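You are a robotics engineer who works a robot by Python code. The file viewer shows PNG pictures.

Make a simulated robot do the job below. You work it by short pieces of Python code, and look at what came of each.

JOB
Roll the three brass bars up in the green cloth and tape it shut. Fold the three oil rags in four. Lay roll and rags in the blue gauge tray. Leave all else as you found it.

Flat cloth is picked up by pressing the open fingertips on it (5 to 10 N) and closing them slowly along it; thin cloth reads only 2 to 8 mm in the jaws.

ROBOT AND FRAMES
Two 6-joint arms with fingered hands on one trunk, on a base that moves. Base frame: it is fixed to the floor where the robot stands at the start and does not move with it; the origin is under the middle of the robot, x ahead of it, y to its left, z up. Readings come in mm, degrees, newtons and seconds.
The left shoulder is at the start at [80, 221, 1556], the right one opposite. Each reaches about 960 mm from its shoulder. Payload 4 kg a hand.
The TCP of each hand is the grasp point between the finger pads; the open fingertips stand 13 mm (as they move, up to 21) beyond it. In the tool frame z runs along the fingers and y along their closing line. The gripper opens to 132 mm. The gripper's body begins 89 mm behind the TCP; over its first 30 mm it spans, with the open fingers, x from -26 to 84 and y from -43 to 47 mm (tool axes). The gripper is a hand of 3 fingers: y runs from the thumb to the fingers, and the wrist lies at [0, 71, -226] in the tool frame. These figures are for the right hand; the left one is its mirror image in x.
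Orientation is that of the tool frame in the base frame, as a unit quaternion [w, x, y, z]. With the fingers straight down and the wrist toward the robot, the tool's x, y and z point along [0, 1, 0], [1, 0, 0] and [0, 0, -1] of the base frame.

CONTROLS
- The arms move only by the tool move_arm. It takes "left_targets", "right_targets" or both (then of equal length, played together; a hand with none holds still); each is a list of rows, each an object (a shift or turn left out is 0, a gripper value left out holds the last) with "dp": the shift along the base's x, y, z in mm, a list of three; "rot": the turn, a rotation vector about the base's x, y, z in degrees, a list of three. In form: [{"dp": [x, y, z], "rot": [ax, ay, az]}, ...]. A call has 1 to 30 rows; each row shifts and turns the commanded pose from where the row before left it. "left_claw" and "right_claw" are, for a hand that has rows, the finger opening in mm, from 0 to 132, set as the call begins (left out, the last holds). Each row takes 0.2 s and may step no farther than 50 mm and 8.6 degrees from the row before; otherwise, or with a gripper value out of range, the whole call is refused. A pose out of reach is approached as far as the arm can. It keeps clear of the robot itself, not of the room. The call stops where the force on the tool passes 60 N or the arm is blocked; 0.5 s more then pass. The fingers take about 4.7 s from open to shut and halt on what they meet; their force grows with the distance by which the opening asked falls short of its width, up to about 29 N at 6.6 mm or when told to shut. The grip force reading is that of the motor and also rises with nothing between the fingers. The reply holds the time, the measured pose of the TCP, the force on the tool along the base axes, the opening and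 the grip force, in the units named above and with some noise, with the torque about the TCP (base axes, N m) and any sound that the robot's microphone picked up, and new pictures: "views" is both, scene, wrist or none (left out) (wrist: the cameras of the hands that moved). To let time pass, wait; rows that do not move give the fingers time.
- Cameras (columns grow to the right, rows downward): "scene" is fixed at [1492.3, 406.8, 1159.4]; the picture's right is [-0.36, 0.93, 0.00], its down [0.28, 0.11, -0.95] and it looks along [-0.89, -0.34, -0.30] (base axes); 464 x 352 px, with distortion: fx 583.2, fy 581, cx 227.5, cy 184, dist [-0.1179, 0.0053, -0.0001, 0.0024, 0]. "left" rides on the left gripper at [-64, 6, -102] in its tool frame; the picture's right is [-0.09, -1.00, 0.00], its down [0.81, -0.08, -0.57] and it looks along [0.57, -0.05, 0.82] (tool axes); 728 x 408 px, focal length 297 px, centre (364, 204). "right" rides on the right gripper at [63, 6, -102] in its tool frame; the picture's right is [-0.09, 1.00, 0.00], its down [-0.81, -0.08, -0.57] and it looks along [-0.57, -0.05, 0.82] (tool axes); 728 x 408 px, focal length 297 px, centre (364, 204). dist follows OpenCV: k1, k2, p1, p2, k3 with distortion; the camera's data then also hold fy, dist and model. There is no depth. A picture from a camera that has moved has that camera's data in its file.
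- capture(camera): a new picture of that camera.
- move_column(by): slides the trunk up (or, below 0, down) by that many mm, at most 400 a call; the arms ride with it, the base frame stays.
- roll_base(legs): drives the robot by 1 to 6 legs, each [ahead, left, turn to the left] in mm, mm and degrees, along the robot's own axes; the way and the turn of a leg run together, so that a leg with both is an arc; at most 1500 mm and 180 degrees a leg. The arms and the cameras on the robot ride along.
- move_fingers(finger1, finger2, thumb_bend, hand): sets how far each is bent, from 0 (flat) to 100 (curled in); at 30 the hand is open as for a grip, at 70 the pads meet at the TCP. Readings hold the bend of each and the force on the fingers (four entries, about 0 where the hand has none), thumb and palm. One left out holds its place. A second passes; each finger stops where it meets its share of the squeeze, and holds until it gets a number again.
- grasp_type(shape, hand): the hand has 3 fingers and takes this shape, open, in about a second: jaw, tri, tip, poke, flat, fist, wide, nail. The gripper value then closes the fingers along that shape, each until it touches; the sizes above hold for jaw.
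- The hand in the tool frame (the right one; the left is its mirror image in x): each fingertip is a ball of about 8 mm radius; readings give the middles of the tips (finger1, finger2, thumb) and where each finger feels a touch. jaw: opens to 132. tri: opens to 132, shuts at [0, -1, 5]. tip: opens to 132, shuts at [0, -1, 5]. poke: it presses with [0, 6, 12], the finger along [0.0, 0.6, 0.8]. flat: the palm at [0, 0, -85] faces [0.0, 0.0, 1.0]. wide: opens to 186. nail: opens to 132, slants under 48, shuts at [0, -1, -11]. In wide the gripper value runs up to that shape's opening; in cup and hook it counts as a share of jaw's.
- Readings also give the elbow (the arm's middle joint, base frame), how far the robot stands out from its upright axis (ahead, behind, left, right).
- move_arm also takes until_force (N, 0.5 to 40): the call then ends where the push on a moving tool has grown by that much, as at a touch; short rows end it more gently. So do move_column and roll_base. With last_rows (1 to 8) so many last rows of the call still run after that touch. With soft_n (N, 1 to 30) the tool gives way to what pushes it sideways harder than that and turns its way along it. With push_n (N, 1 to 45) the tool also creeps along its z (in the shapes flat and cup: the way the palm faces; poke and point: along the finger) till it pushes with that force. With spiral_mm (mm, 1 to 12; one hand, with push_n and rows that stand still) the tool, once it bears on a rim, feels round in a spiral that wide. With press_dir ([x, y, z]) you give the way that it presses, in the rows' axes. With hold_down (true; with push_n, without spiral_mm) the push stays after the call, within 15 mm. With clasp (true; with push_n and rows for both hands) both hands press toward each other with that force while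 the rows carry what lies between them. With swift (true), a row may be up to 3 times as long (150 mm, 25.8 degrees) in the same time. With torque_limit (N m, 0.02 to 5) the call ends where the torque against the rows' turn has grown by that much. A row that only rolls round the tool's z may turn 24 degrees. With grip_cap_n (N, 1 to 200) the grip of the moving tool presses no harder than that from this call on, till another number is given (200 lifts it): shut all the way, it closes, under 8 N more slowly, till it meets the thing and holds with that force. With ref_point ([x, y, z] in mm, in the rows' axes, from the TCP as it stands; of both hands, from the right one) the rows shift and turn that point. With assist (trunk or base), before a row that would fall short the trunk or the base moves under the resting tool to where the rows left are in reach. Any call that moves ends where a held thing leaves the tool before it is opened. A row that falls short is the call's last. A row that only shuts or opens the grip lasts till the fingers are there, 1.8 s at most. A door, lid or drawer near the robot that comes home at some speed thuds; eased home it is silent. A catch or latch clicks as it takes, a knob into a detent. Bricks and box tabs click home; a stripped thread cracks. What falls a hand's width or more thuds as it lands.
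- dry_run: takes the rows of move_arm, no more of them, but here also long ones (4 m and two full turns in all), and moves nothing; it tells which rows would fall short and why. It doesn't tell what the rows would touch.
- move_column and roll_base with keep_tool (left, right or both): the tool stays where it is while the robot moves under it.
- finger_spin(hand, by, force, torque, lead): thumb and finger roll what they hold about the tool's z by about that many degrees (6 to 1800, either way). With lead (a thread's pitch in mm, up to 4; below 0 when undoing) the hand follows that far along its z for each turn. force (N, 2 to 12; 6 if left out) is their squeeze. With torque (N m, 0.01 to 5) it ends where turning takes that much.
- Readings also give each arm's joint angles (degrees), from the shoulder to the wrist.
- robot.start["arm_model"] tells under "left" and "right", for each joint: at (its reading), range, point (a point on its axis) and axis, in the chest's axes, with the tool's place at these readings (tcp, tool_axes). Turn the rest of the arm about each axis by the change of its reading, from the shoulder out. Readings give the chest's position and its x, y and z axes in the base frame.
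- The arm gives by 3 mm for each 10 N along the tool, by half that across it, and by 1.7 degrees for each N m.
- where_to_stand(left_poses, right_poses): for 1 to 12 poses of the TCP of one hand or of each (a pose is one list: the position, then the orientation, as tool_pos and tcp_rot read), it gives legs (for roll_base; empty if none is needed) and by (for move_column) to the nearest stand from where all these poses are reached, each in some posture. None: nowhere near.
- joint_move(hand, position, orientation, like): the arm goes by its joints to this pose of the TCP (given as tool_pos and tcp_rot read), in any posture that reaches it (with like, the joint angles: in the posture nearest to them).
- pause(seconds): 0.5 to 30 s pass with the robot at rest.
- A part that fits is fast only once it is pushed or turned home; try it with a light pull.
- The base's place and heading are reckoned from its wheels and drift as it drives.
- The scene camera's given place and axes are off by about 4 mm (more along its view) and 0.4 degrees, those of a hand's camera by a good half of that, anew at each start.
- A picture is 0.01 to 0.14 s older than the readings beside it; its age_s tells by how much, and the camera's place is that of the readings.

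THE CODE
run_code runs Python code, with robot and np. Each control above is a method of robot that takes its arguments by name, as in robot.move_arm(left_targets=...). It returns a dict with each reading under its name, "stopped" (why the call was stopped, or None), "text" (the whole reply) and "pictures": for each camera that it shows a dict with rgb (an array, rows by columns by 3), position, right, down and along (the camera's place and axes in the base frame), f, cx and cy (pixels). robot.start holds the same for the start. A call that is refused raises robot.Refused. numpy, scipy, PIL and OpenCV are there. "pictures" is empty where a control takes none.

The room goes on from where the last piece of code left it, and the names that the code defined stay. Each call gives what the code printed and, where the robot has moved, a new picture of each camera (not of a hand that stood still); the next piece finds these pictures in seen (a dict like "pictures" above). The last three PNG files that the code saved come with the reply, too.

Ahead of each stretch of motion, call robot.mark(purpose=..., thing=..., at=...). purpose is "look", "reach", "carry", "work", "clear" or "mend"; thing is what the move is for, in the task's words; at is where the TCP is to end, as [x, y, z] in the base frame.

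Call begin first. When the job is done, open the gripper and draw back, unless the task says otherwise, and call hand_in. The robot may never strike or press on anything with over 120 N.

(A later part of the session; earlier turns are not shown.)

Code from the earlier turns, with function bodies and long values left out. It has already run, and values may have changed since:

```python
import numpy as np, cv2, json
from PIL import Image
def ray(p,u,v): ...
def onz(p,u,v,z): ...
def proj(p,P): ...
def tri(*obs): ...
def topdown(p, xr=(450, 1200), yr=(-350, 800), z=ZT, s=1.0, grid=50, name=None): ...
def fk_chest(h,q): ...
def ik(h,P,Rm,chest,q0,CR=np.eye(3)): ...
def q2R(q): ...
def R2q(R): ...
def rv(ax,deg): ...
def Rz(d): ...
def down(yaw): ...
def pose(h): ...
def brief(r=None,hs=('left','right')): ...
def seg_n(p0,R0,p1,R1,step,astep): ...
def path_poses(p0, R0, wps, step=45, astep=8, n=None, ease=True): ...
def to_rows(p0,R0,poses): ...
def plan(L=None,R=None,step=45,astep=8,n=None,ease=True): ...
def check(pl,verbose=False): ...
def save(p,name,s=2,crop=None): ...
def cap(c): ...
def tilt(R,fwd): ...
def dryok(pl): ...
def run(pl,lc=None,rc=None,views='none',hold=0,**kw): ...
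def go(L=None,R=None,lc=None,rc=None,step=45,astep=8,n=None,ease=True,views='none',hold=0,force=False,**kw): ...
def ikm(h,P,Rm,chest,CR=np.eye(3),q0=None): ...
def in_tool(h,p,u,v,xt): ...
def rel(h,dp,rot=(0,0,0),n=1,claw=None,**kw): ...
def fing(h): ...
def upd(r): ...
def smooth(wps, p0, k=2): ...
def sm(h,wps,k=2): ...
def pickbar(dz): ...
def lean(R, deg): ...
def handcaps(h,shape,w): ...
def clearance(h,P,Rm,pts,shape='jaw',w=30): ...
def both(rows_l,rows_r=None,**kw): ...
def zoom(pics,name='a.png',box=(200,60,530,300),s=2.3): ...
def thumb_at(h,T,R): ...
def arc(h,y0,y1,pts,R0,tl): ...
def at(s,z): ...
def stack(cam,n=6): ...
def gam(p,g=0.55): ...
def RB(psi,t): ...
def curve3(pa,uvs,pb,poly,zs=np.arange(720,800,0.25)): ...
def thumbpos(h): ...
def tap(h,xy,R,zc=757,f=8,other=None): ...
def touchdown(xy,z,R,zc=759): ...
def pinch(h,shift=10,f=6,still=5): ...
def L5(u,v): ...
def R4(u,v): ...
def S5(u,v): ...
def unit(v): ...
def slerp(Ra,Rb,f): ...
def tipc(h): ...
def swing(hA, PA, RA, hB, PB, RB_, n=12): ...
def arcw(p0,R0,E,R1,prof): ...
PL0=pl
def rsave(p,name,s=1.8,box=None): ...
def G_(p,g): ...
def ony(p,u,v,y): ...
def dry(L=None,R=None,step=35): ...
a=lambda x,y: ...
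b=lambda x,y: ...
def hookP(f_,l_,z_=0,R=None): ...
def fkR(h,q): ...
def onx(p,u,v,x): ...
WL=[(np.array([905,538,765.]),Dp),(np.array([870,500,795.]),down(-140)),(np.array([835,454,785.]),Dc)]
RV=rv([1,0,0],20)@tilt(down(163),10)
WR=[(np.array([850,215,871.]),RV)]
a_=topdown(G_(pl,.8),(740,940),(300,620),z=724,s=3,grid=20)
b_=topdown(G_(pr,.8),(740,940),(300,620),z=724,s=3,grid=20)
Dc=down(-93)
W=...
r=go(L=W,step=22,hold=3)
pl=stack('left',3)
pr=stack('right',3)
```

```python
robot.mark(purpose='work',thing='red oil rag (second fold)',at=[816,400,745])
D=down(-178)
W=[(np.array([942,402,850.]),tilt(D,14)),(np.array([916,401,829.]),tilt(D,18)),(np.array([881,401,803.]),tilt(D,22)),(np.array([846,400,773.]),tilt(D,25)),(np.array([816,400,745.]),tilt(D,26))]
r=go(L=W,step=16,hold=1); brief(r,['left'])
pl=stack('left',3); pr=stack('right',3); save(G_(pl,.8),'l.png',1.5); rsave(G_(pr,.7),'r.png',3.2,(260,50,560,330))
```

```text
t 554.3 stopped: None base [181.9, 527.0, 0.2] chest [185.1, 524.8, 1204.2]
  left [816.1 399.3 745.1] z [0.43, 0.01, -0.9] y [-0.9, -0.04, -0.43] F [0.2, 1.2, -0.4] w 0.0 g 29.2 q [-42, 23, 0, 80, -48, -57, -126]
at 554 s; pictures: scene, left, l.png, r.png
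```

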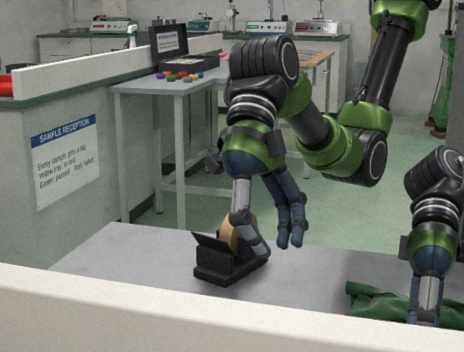

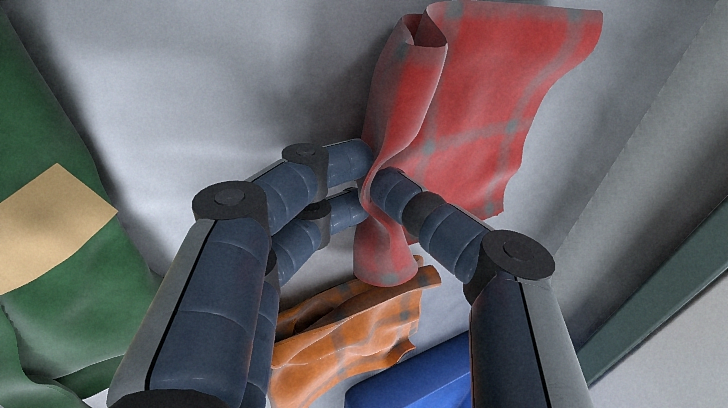

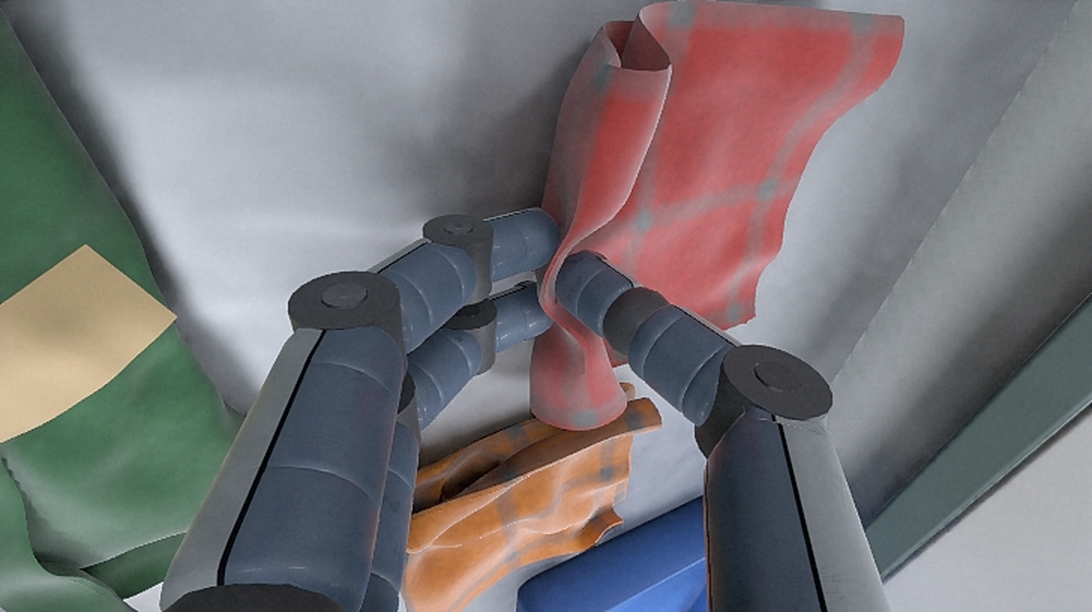

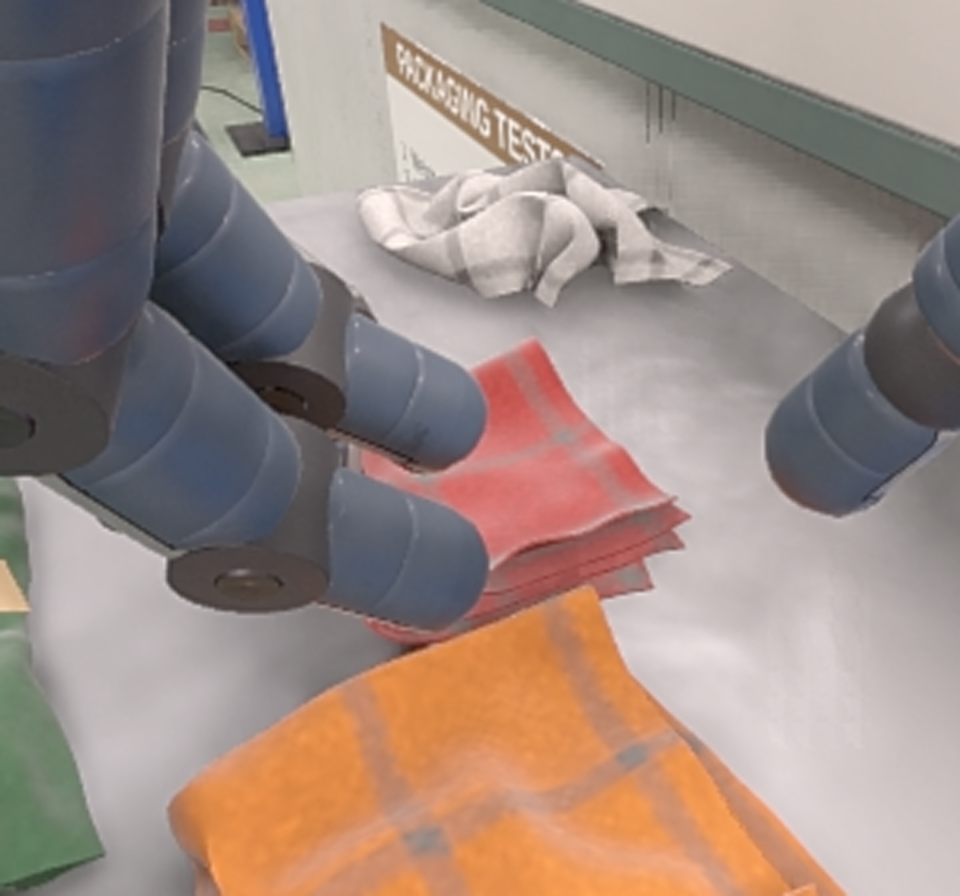

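```python
robot.mark(purpose='clear',thing='red oil rag',at=[835,450,840])
r=rel('left',[0,0,1],n=4,claw=36)
r=go(L=[(np.array([806,400,752.]),tilt(D,16)),(np.array([796,401,770.]),tilt(D,10)),(np.array([805,415,805.]),tilt(D,6)),(np.array([835,450,840.]),tilt(D,4))],step=20,hold=1); brief(r,['left'])
pl=stack('left',4); pr=stack('right',3); save(G_(pl,.8),'l.png',1.5); rsave(G_(pr,.7),'r.png',3.2,(260,50,560,330))
topdown(G_(pl,.8),(760,980),(300,500),z=730,s=3.5,grid=20,name='t.png')
```

```text
t 558.1 stopped: None base [181.9, 527.0, 0.2] chest [185.6, 525.0, 1204.2]
  left [835.  449.9 840.6] z [0.07, -0.01, -1.0] y [-1.0, -0.04, -0.07] F [0.0, 0.3, -0.2] w 37.3 g 0.1 q [-32, 36, 0, 84, -22, -81, -151]
at 558 s; pictures: scene, left, l.png, r.png, t.png
```

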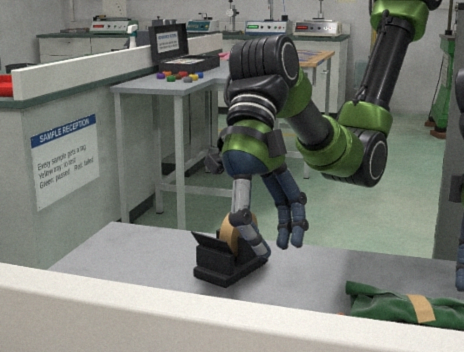

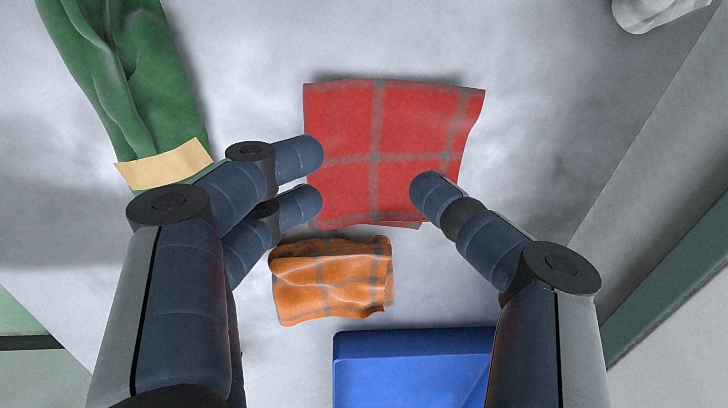

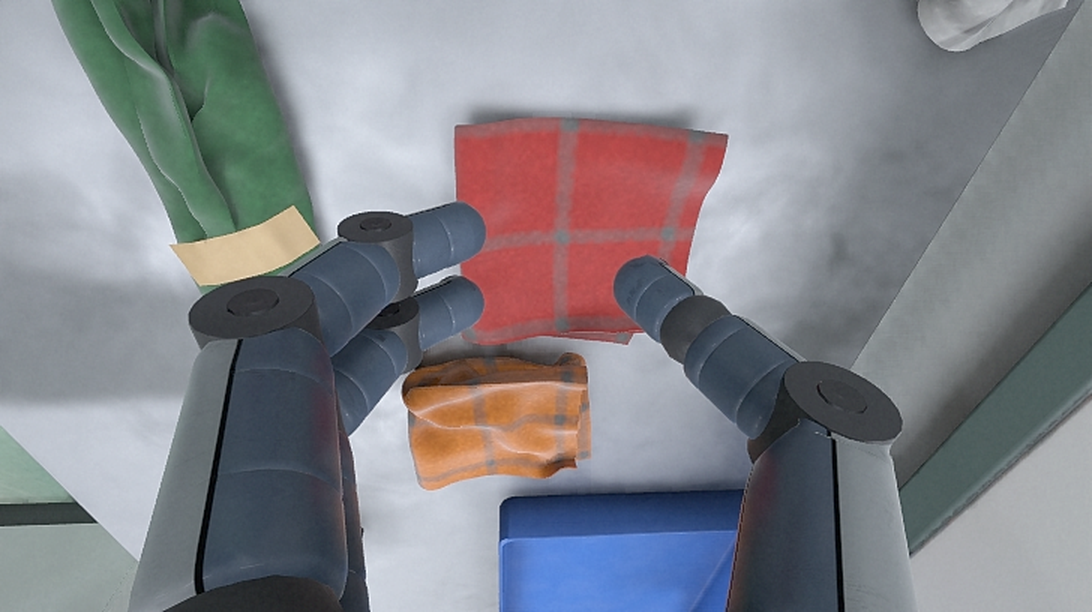

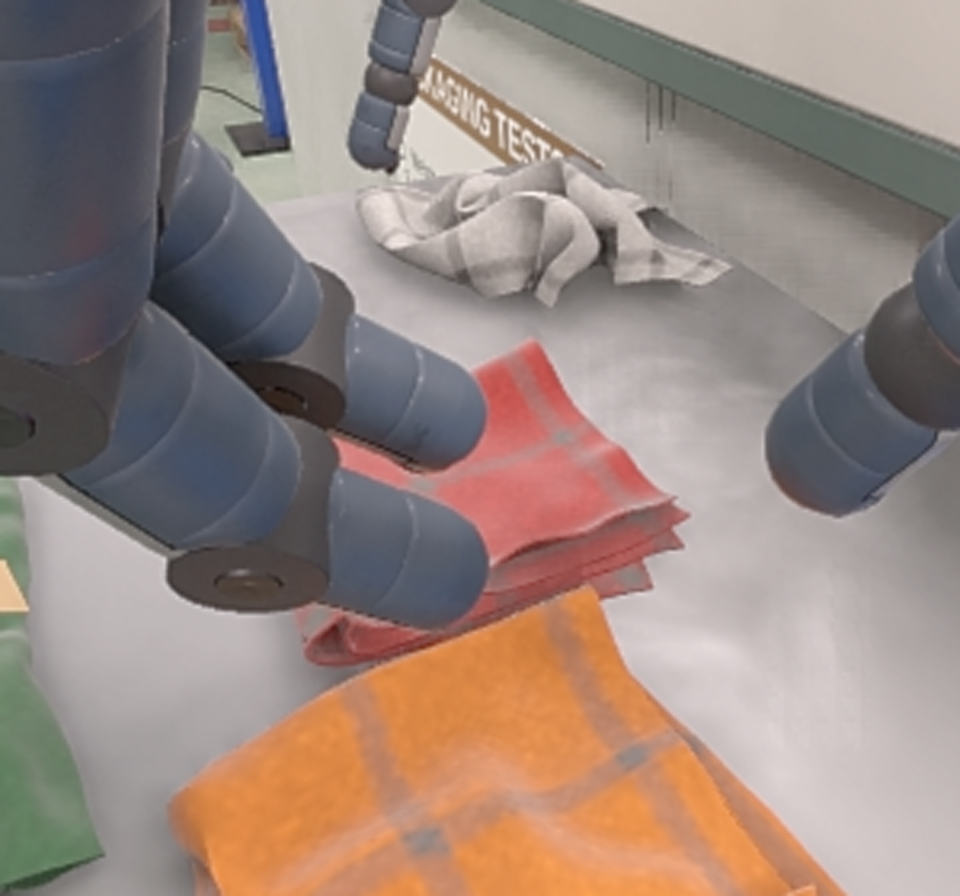

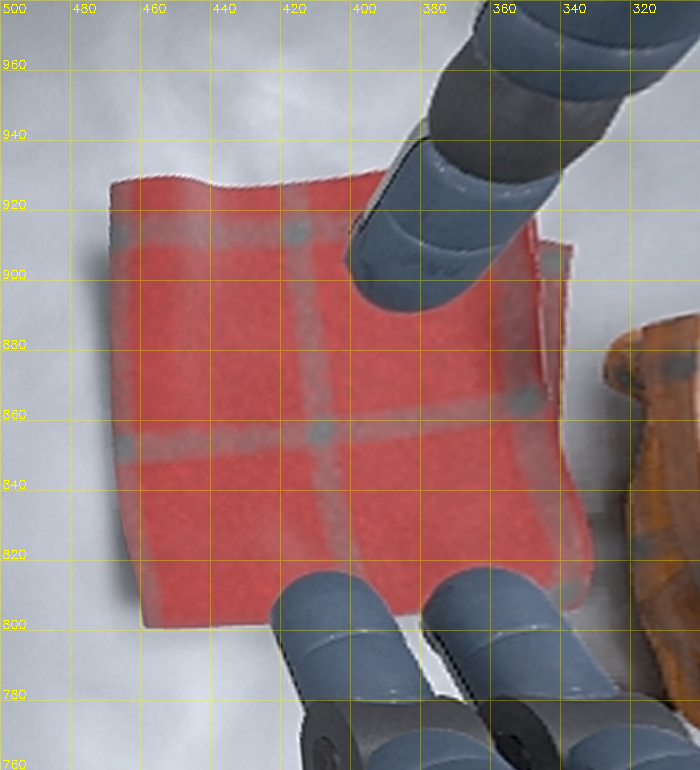

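```python
robot.mark(purpose='reach',thing='white oil rag',at=[900,665,835])
r=upd(robot.roll_base(legs=[[0,75,0]])); brief(r)
WA0=stack('left',4); WR0=stack('right',5)
r=go(L=[(np.array([895,668,835.]),tilt(down(-177),4))],lc=30,step=35,hold=1); brief(r,['left'])
WL1=stack('left',6); save(WL1,'l.png',1.8); rsave(WR0,'r.png',6,(300,170,480,280)); save(WA0,'l0.png',1.5)
```

```text
t 560.0 stopped: None base [183.7, 600.1, -0.2] chest [185.3, 599.1, 1204.2]
  left [835.2 523.3 840.7] z [0.07, -0.0, -1.0] y [-1.0, -0.03, -0.07] F [0.1, 0.7, 0.1] w 37.3 g 0.0 q [-32, 36, 0, 84, -23, -81, -151]
  right [848.4 287.8 870.9] z [0.17, 0.33, -0.93] y [-0.94, 0.33, -0.05] F [-1.0, 0.6, -0.2] w 37.1 g 0.1 q [17, 28, 0, 101, 15, -84, -165]
t 561.6 stopped: None base [183.7, 600.1, -0.2] chest [185.4, 600.2, 1204.2]
  left [895.4 668.2 835.1] z [0.07, -0.0, -1.0] y [-1.0, -0.05, -0.07] F [-0.3, 0.2, -0.4] w 29.9 g 0.1 q [-16, 36, 0, 84, -13, -77, -163]
at 562 s; pictures: scene, right, left, l.png, r.png, l0.png
```

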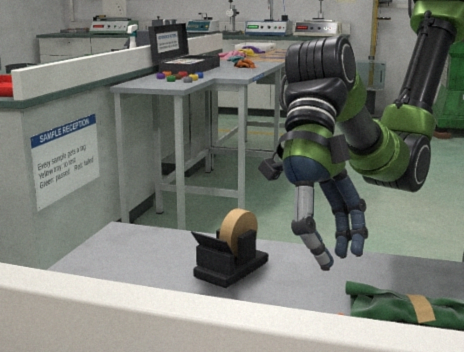

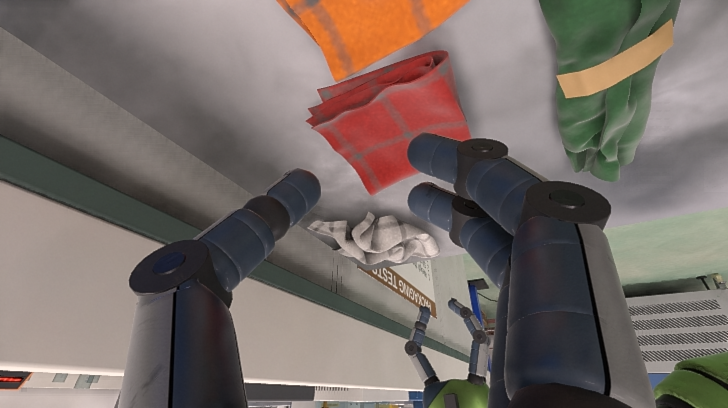

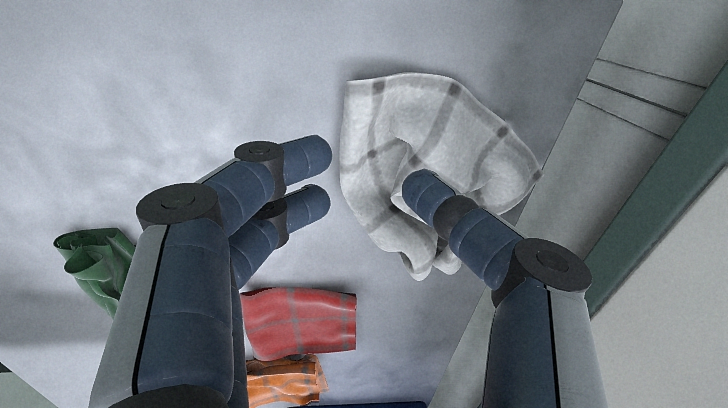

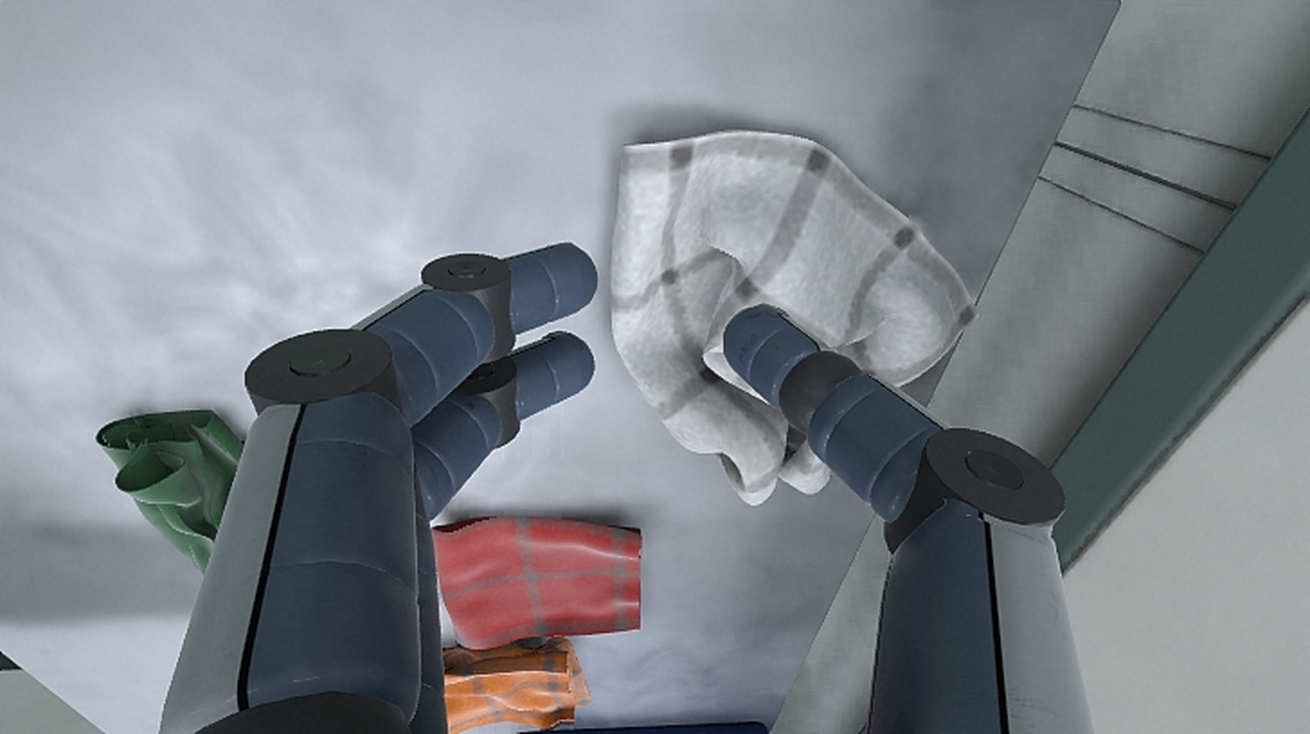

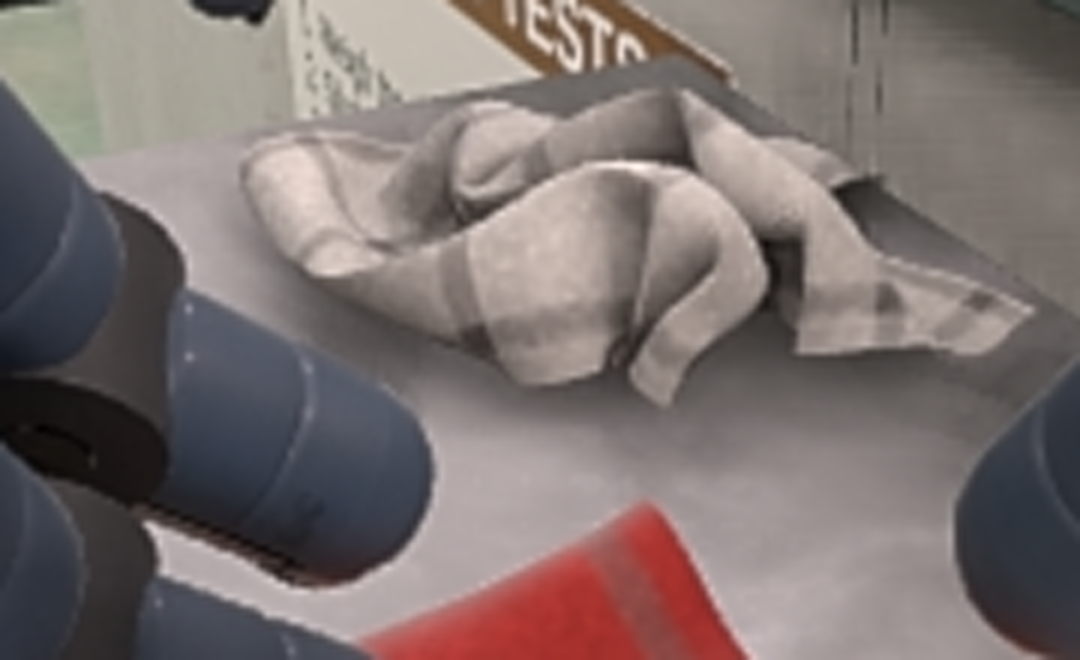

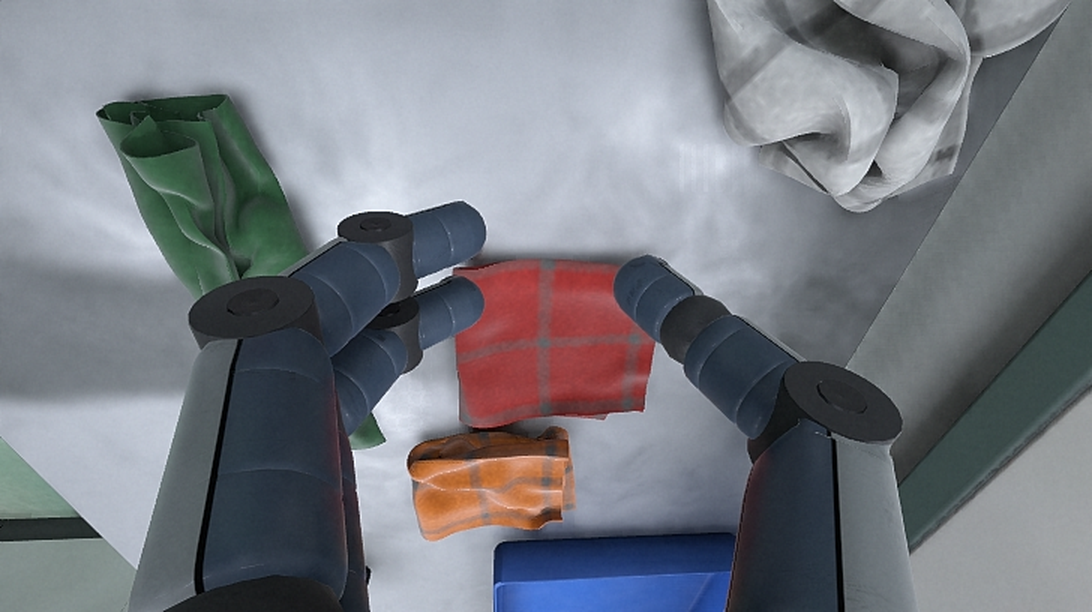

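```python
robot.mark(purpose='reach',thing='white oil rag (corner)',at=[945,475,795])
Rv=rv([1,0,0],14)@tilt(down(170),8)
r=go(R=[(np.array([905,380,845.]),slerp(pose('right')[1],Rv,.5)),(np.array([945,475,795.]),Rv)],rc=44,step=35,hold=1); brief(r,['right'])
WR1=stack('right',8); rsave(WR1,'r.png',1.8); rsave(WR1,'a.png',5.5,(270,130,470,290))
```

```text
t 564.2 stopped: None base [183.7, 600.1, -0.2] chest [185.8, 600.8, 1204.2]
  right [944.7 475.3 795. ] z [0.14, 0.24, -0.96] y [-0.97, 0.2, -0.09] F [-1.1, -0.1, 0.3] w 44.5 g 0.2 q [-5, 35, 0, 76, -1, -63, -158]
at 564 s; pictures: scene, right, r.png, a.png
```

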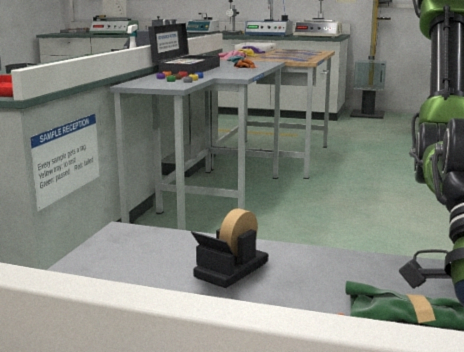

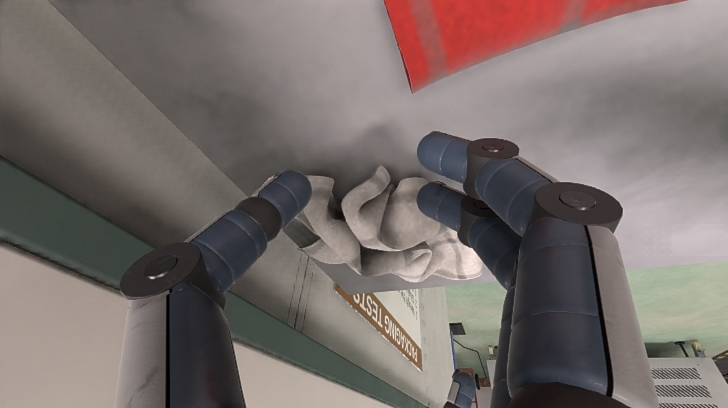

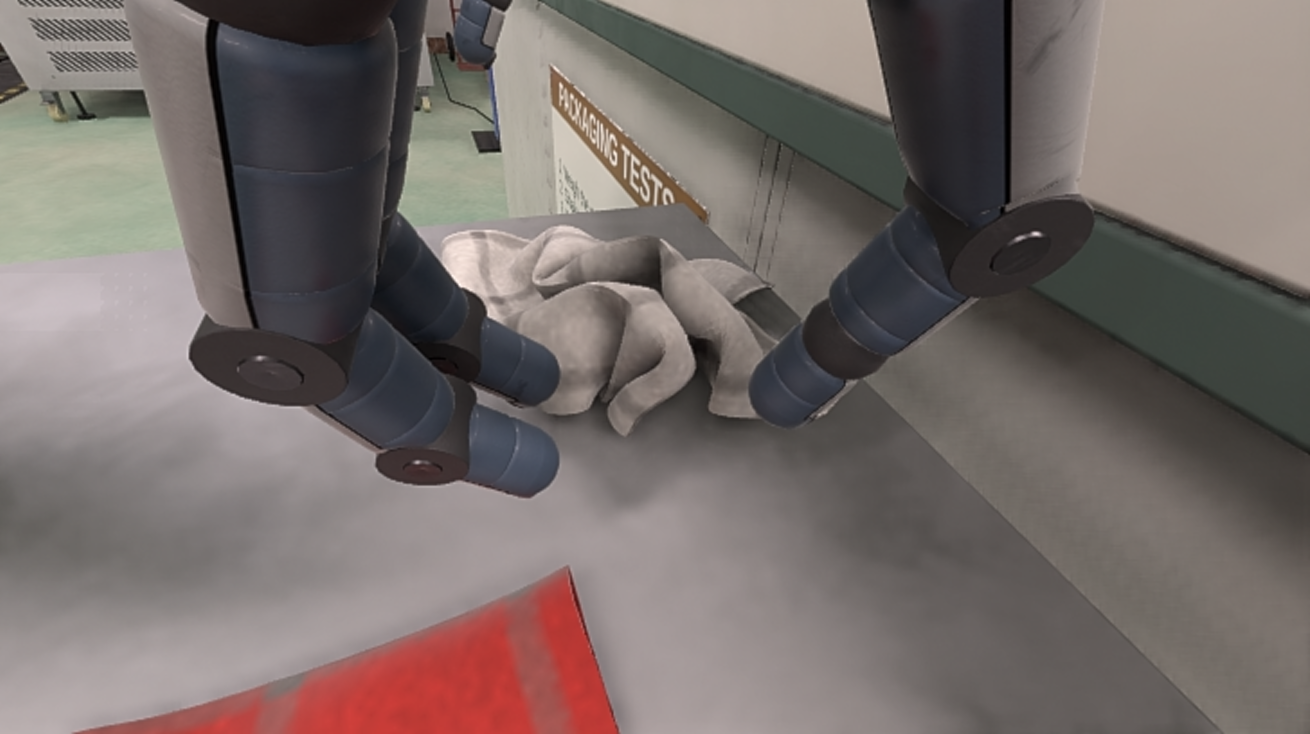

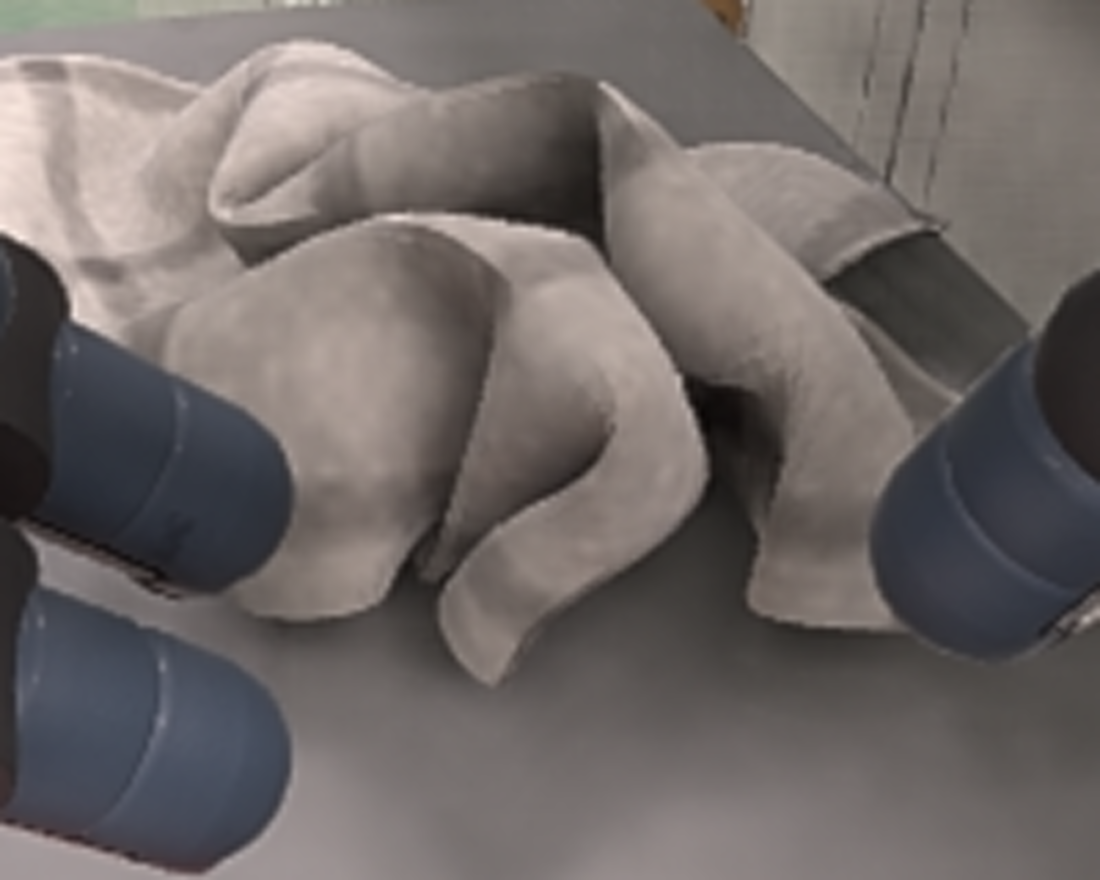

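```python
c1=lambda x,y:(WR1,470-x/5.5-.5,290-y/5.5-.5); c2=lambda x,y:(WL1,x/1.8-.3,y/1.8-.3); c0=lambda x,y:(PL0,420+x/5-.4,60+y/5-.4)
print('dot1',tri(c1(45,70),c2(680,157),c0(345,118)))
print('dot11',tri(c1(100,268),c2(670,276),c0(212,385)))
print('dot2',tri(c2(817,160),c0(573,150)))
print('foldtip',tri(c2(623,147),c0(215,90)),tri(c2(623,147),(WR0,480-243/6-.5,280-170/6-.5)))
WL1=stack('left',12); zoom([G_(WL1,1.2)],'l.png',(320,55,440,230),6.5); rsave(G_(WR1,1.2),'a.png',10,(420,215,500,290))
```

```text
dot1 (array([909. , 685.4, 737.6]), [0.3, 1.2, 1.2])
dot11 (array([914.1, 633. , 726.6]), [0.1, 0.6, 0.7])
dot2 (array([962.5, 688. , 728.4]), [0.6, 0.6])
foldtip (array([888.5, 684. , 729. ]), [1.0, 1.0]) (array([888.9, 683.5, 731.6]), [0.3, 0.3])
at 564 s; pictures: l.png, a.png
```

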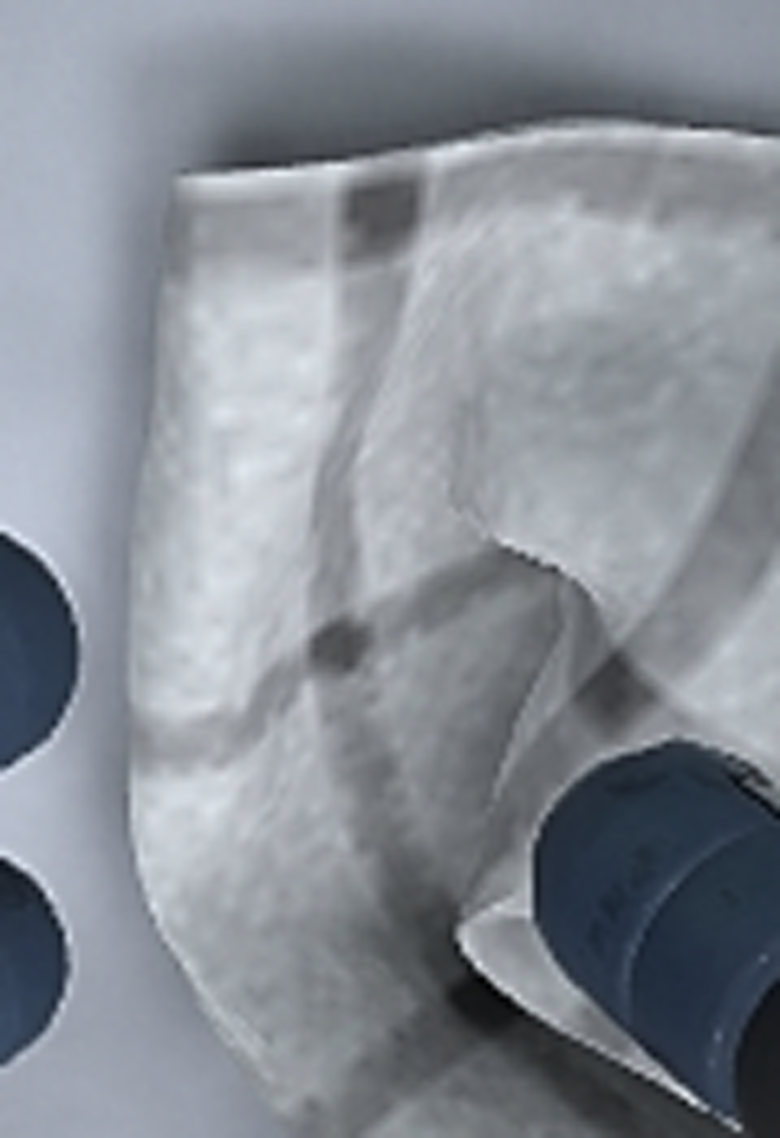

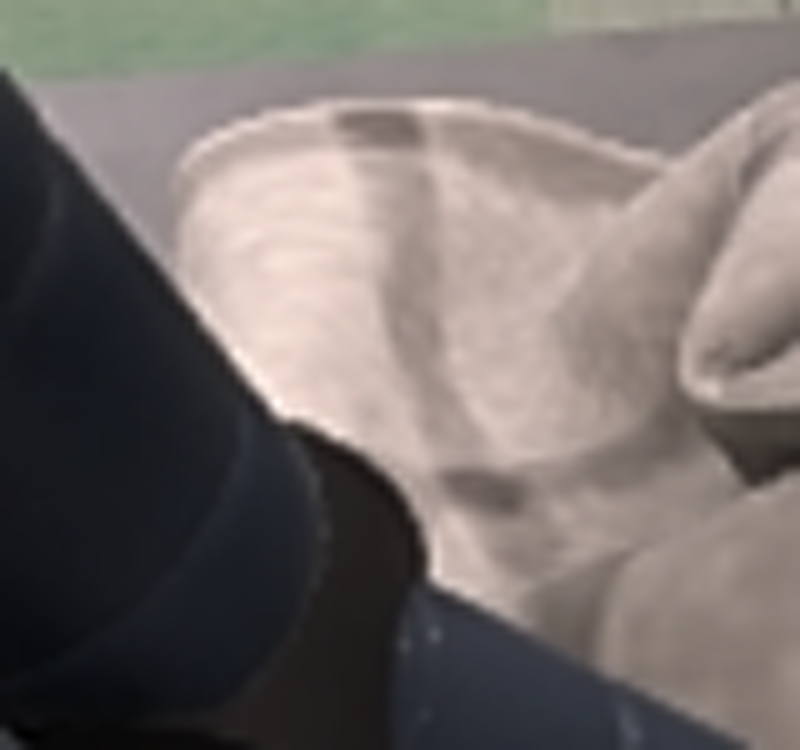

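```python
robot.mark(purpose='reach',thing='white oil rag (near corner)',at=[890,666,738])
Dw=down(-179)
RV=rv([1,0,0],22)@tilt(down(174),8)
r=go(L=[(np.array([890,666,780.]),Dw),(np.array([890,666,738.5]),Dw)],R=[(np.array([800,425,845.]),RV)],lc=18,step=25)
pl=stack('left',3); zoom([pl],'l.png',(240,60,520,290),4)
robot.mark(purpose='work',thing='white oil rag (pinch the corner)',at=[896,666,734])
pinch('left',shift=6,f=7)
pl=stack('left',4); zoom([pl],'a.png',(240,60,520,290),4)
```

```text
pressed [891.2 666.1 734.8] [-0.6, 2.0, 10.4]
t 569.8 stopped: None base [183.7, 600.1, -0.2] chest [184.3, 600.5, 1204.2]
  left [896.8 665.7 735.2] z [0.01, 0.0, -1.0] y [-1.0, -0.02, -0.01] F [-1.0, 0.7, 6.2] w 0.0 g 28.7 q [-16, 34, 0, 70, -12, -65, -162]
   tips [[-12.0, 5.7, 6.7], [12.9, 2.9, 5.1], [0.0, -6.1, 3.7]] ff [0.3, 0.0, 0.0, 0.0, 0.1, 0.1] touch None T [-0.06, -0.03, 0.0]
at 570 s; pictures: scene, right, left, l.png, a.png
```

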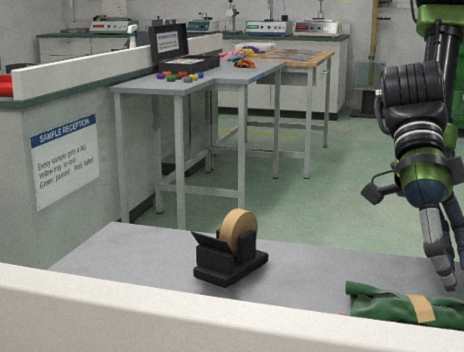

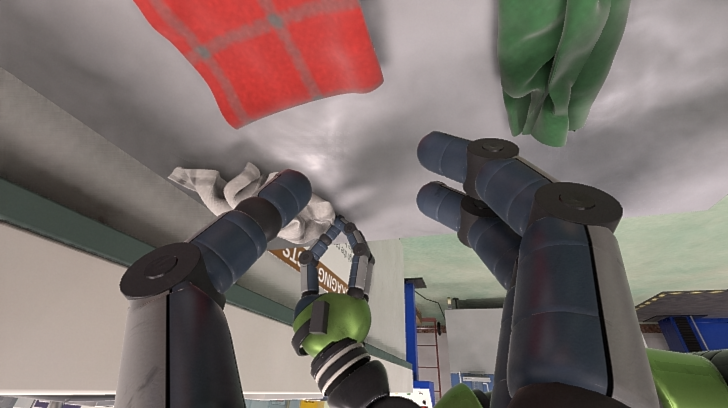

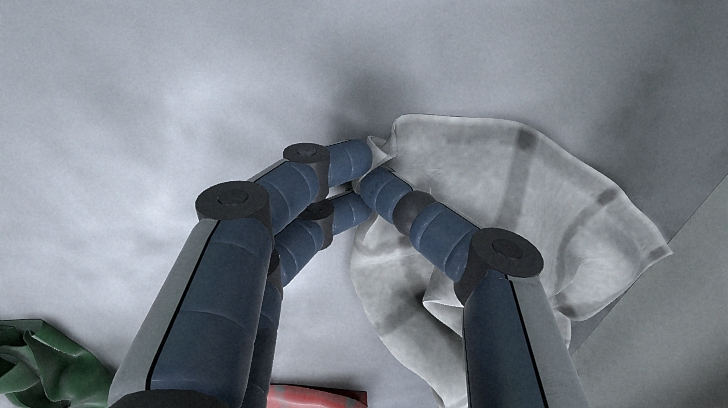

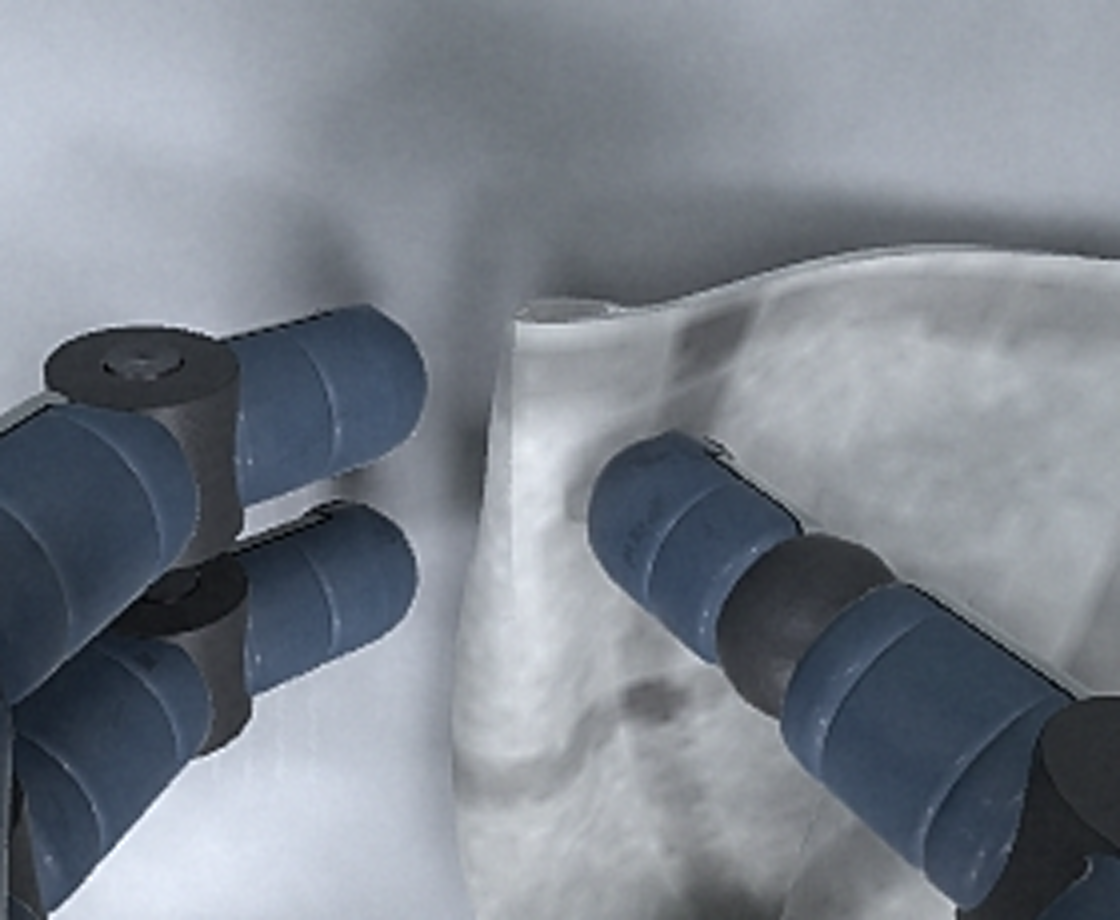

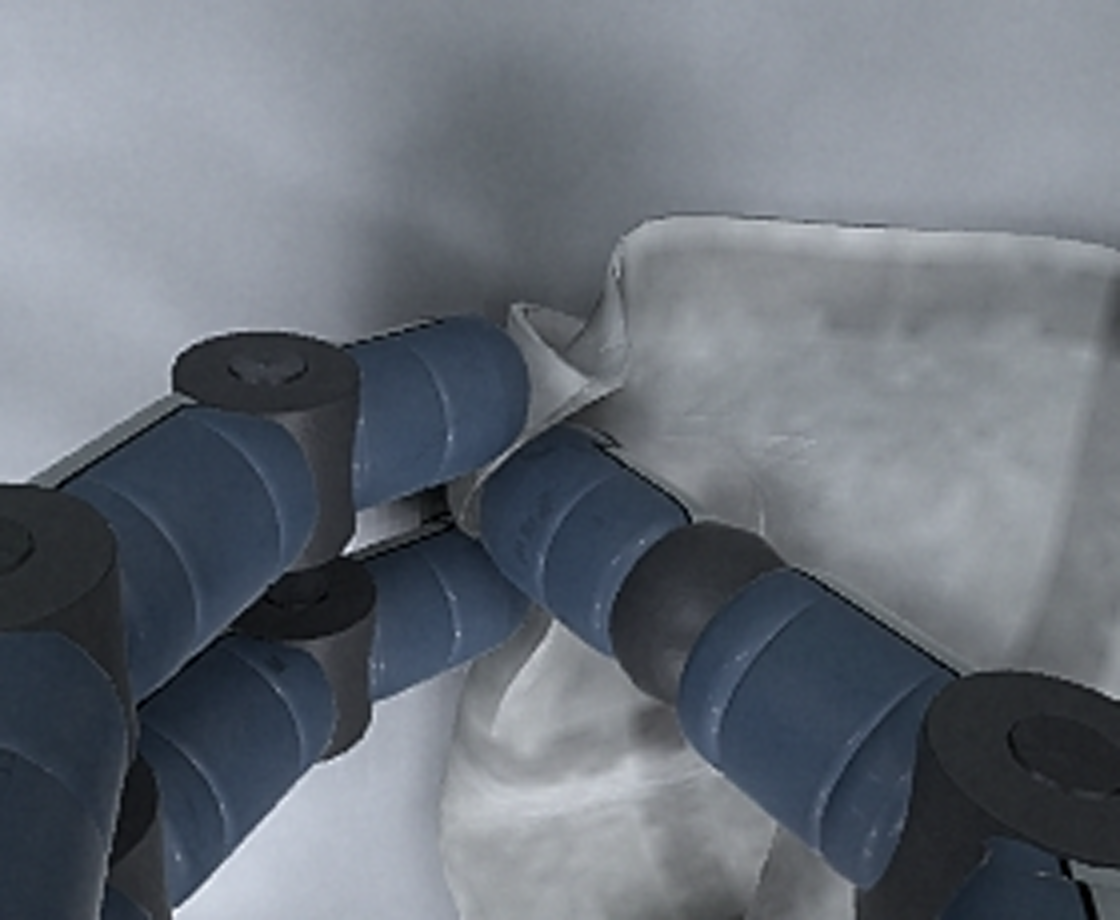

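```python
robot.mark(purpose='work',thing='white oil rag (lift to hang open)',at=[855,650,1025])
W=[(np.array([897,666,780.]),Dw),(np.array([893,663,860.]),tilt(down(-177),4)),(np.array([876,656,950.]),tilt(down(-174),9)),(np.array([855,650,1025.]),tilt(down(-172),14))]
r=go(L=W,step=26,hold=4); brief(r); fing('left')
pl=stack('left',2); pr=stack('right',2)
pl=stack('left',4); pr=stack('right',4); save(pl,'l.png',1.5); rsave(pr,'r.png')
```

```text
>> ['left_mean force: [0.34, 0.7, -0.6]', 'right_mean force: [-1.4, 0.15, 0.0]']
t 573.3 stopped: None base [183.7, 600.1, -0.2] chest [185.1, 600.4, 1204.2]
  left [ 854.1  650.3 1021.2] z [0.24, 0.0, -0.97] y [-0.96, -0.13, -0.23] F [0.6, 0.8, -0.7] w 0.0 g 28.6 q [-21, 43, 0, 104, -22, -96, -163]
  right [800.2 424.  845.3] z [0.14, 0.37, -0.92] y [-0.98, 0.15, -0.09] F [-1.4, 0.2, 0.0] w 44.5 g 0.1 q [4, 18, 0, 112, 14, -82, -164]
   tips [[-12.0, 5.7, 6.7], [12.9, 2.9, 5.1], [0.5, -5.3, 2.5]] ff [0.1, 0.1, 0.1, 0.1, 0.0, 0.1] touch None T [-0.11, 0.07, -0.04]
at 576 s; pictures: scene, left, l.png, r.png
```

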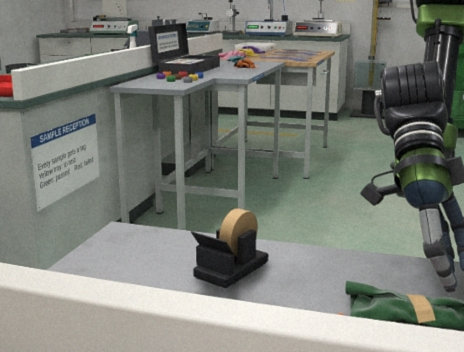

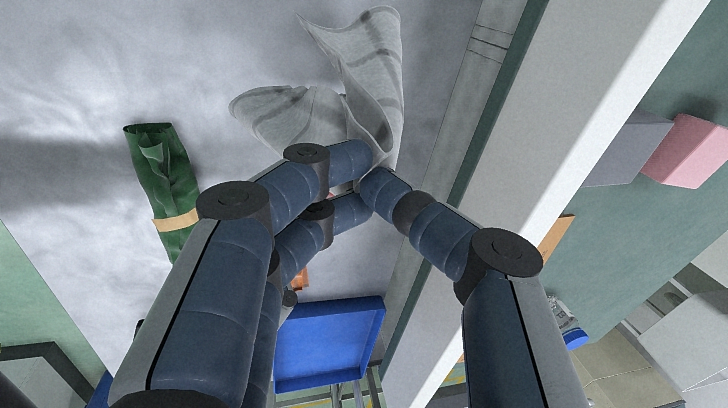

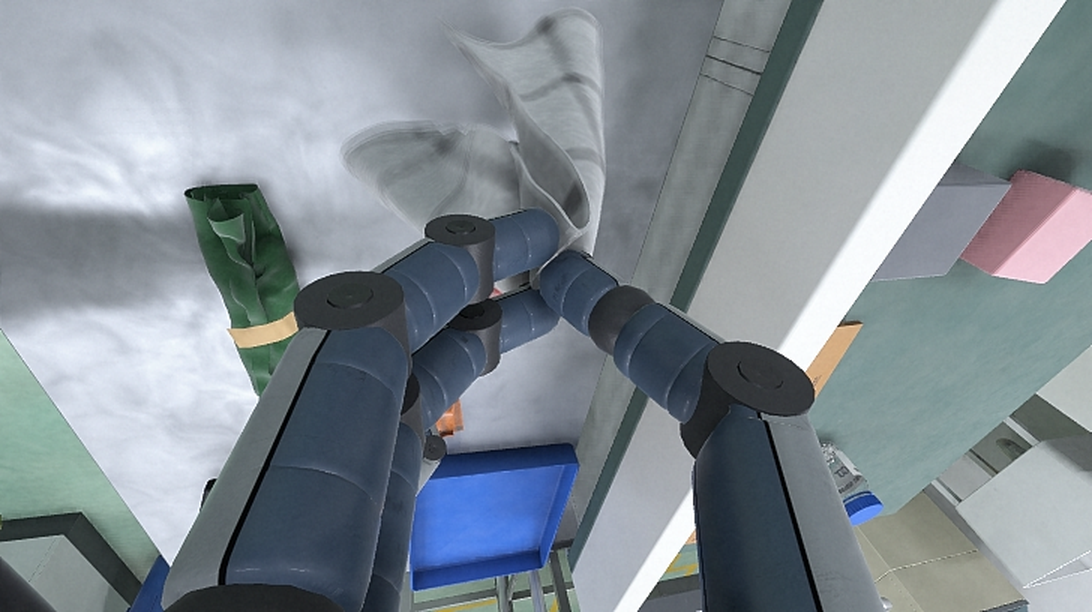

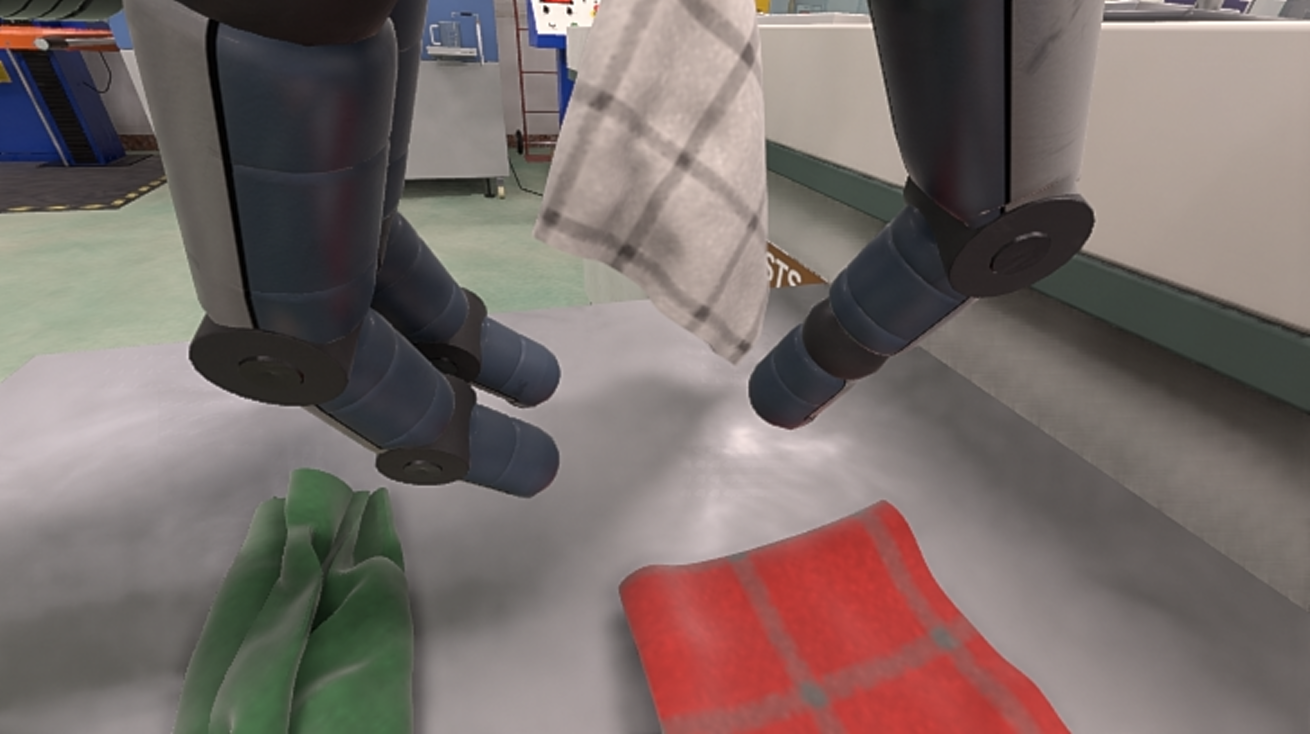

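```python
V1=stack('right',8); L1=stack('left',8)
rsave(V1,'r.png',5,(280,190,450,408)); zoom([G_(L1,.8)],'l.png',(210,0,420,200),5.5)
```

```text
at 576 s; pictures: r.png, l.png
```

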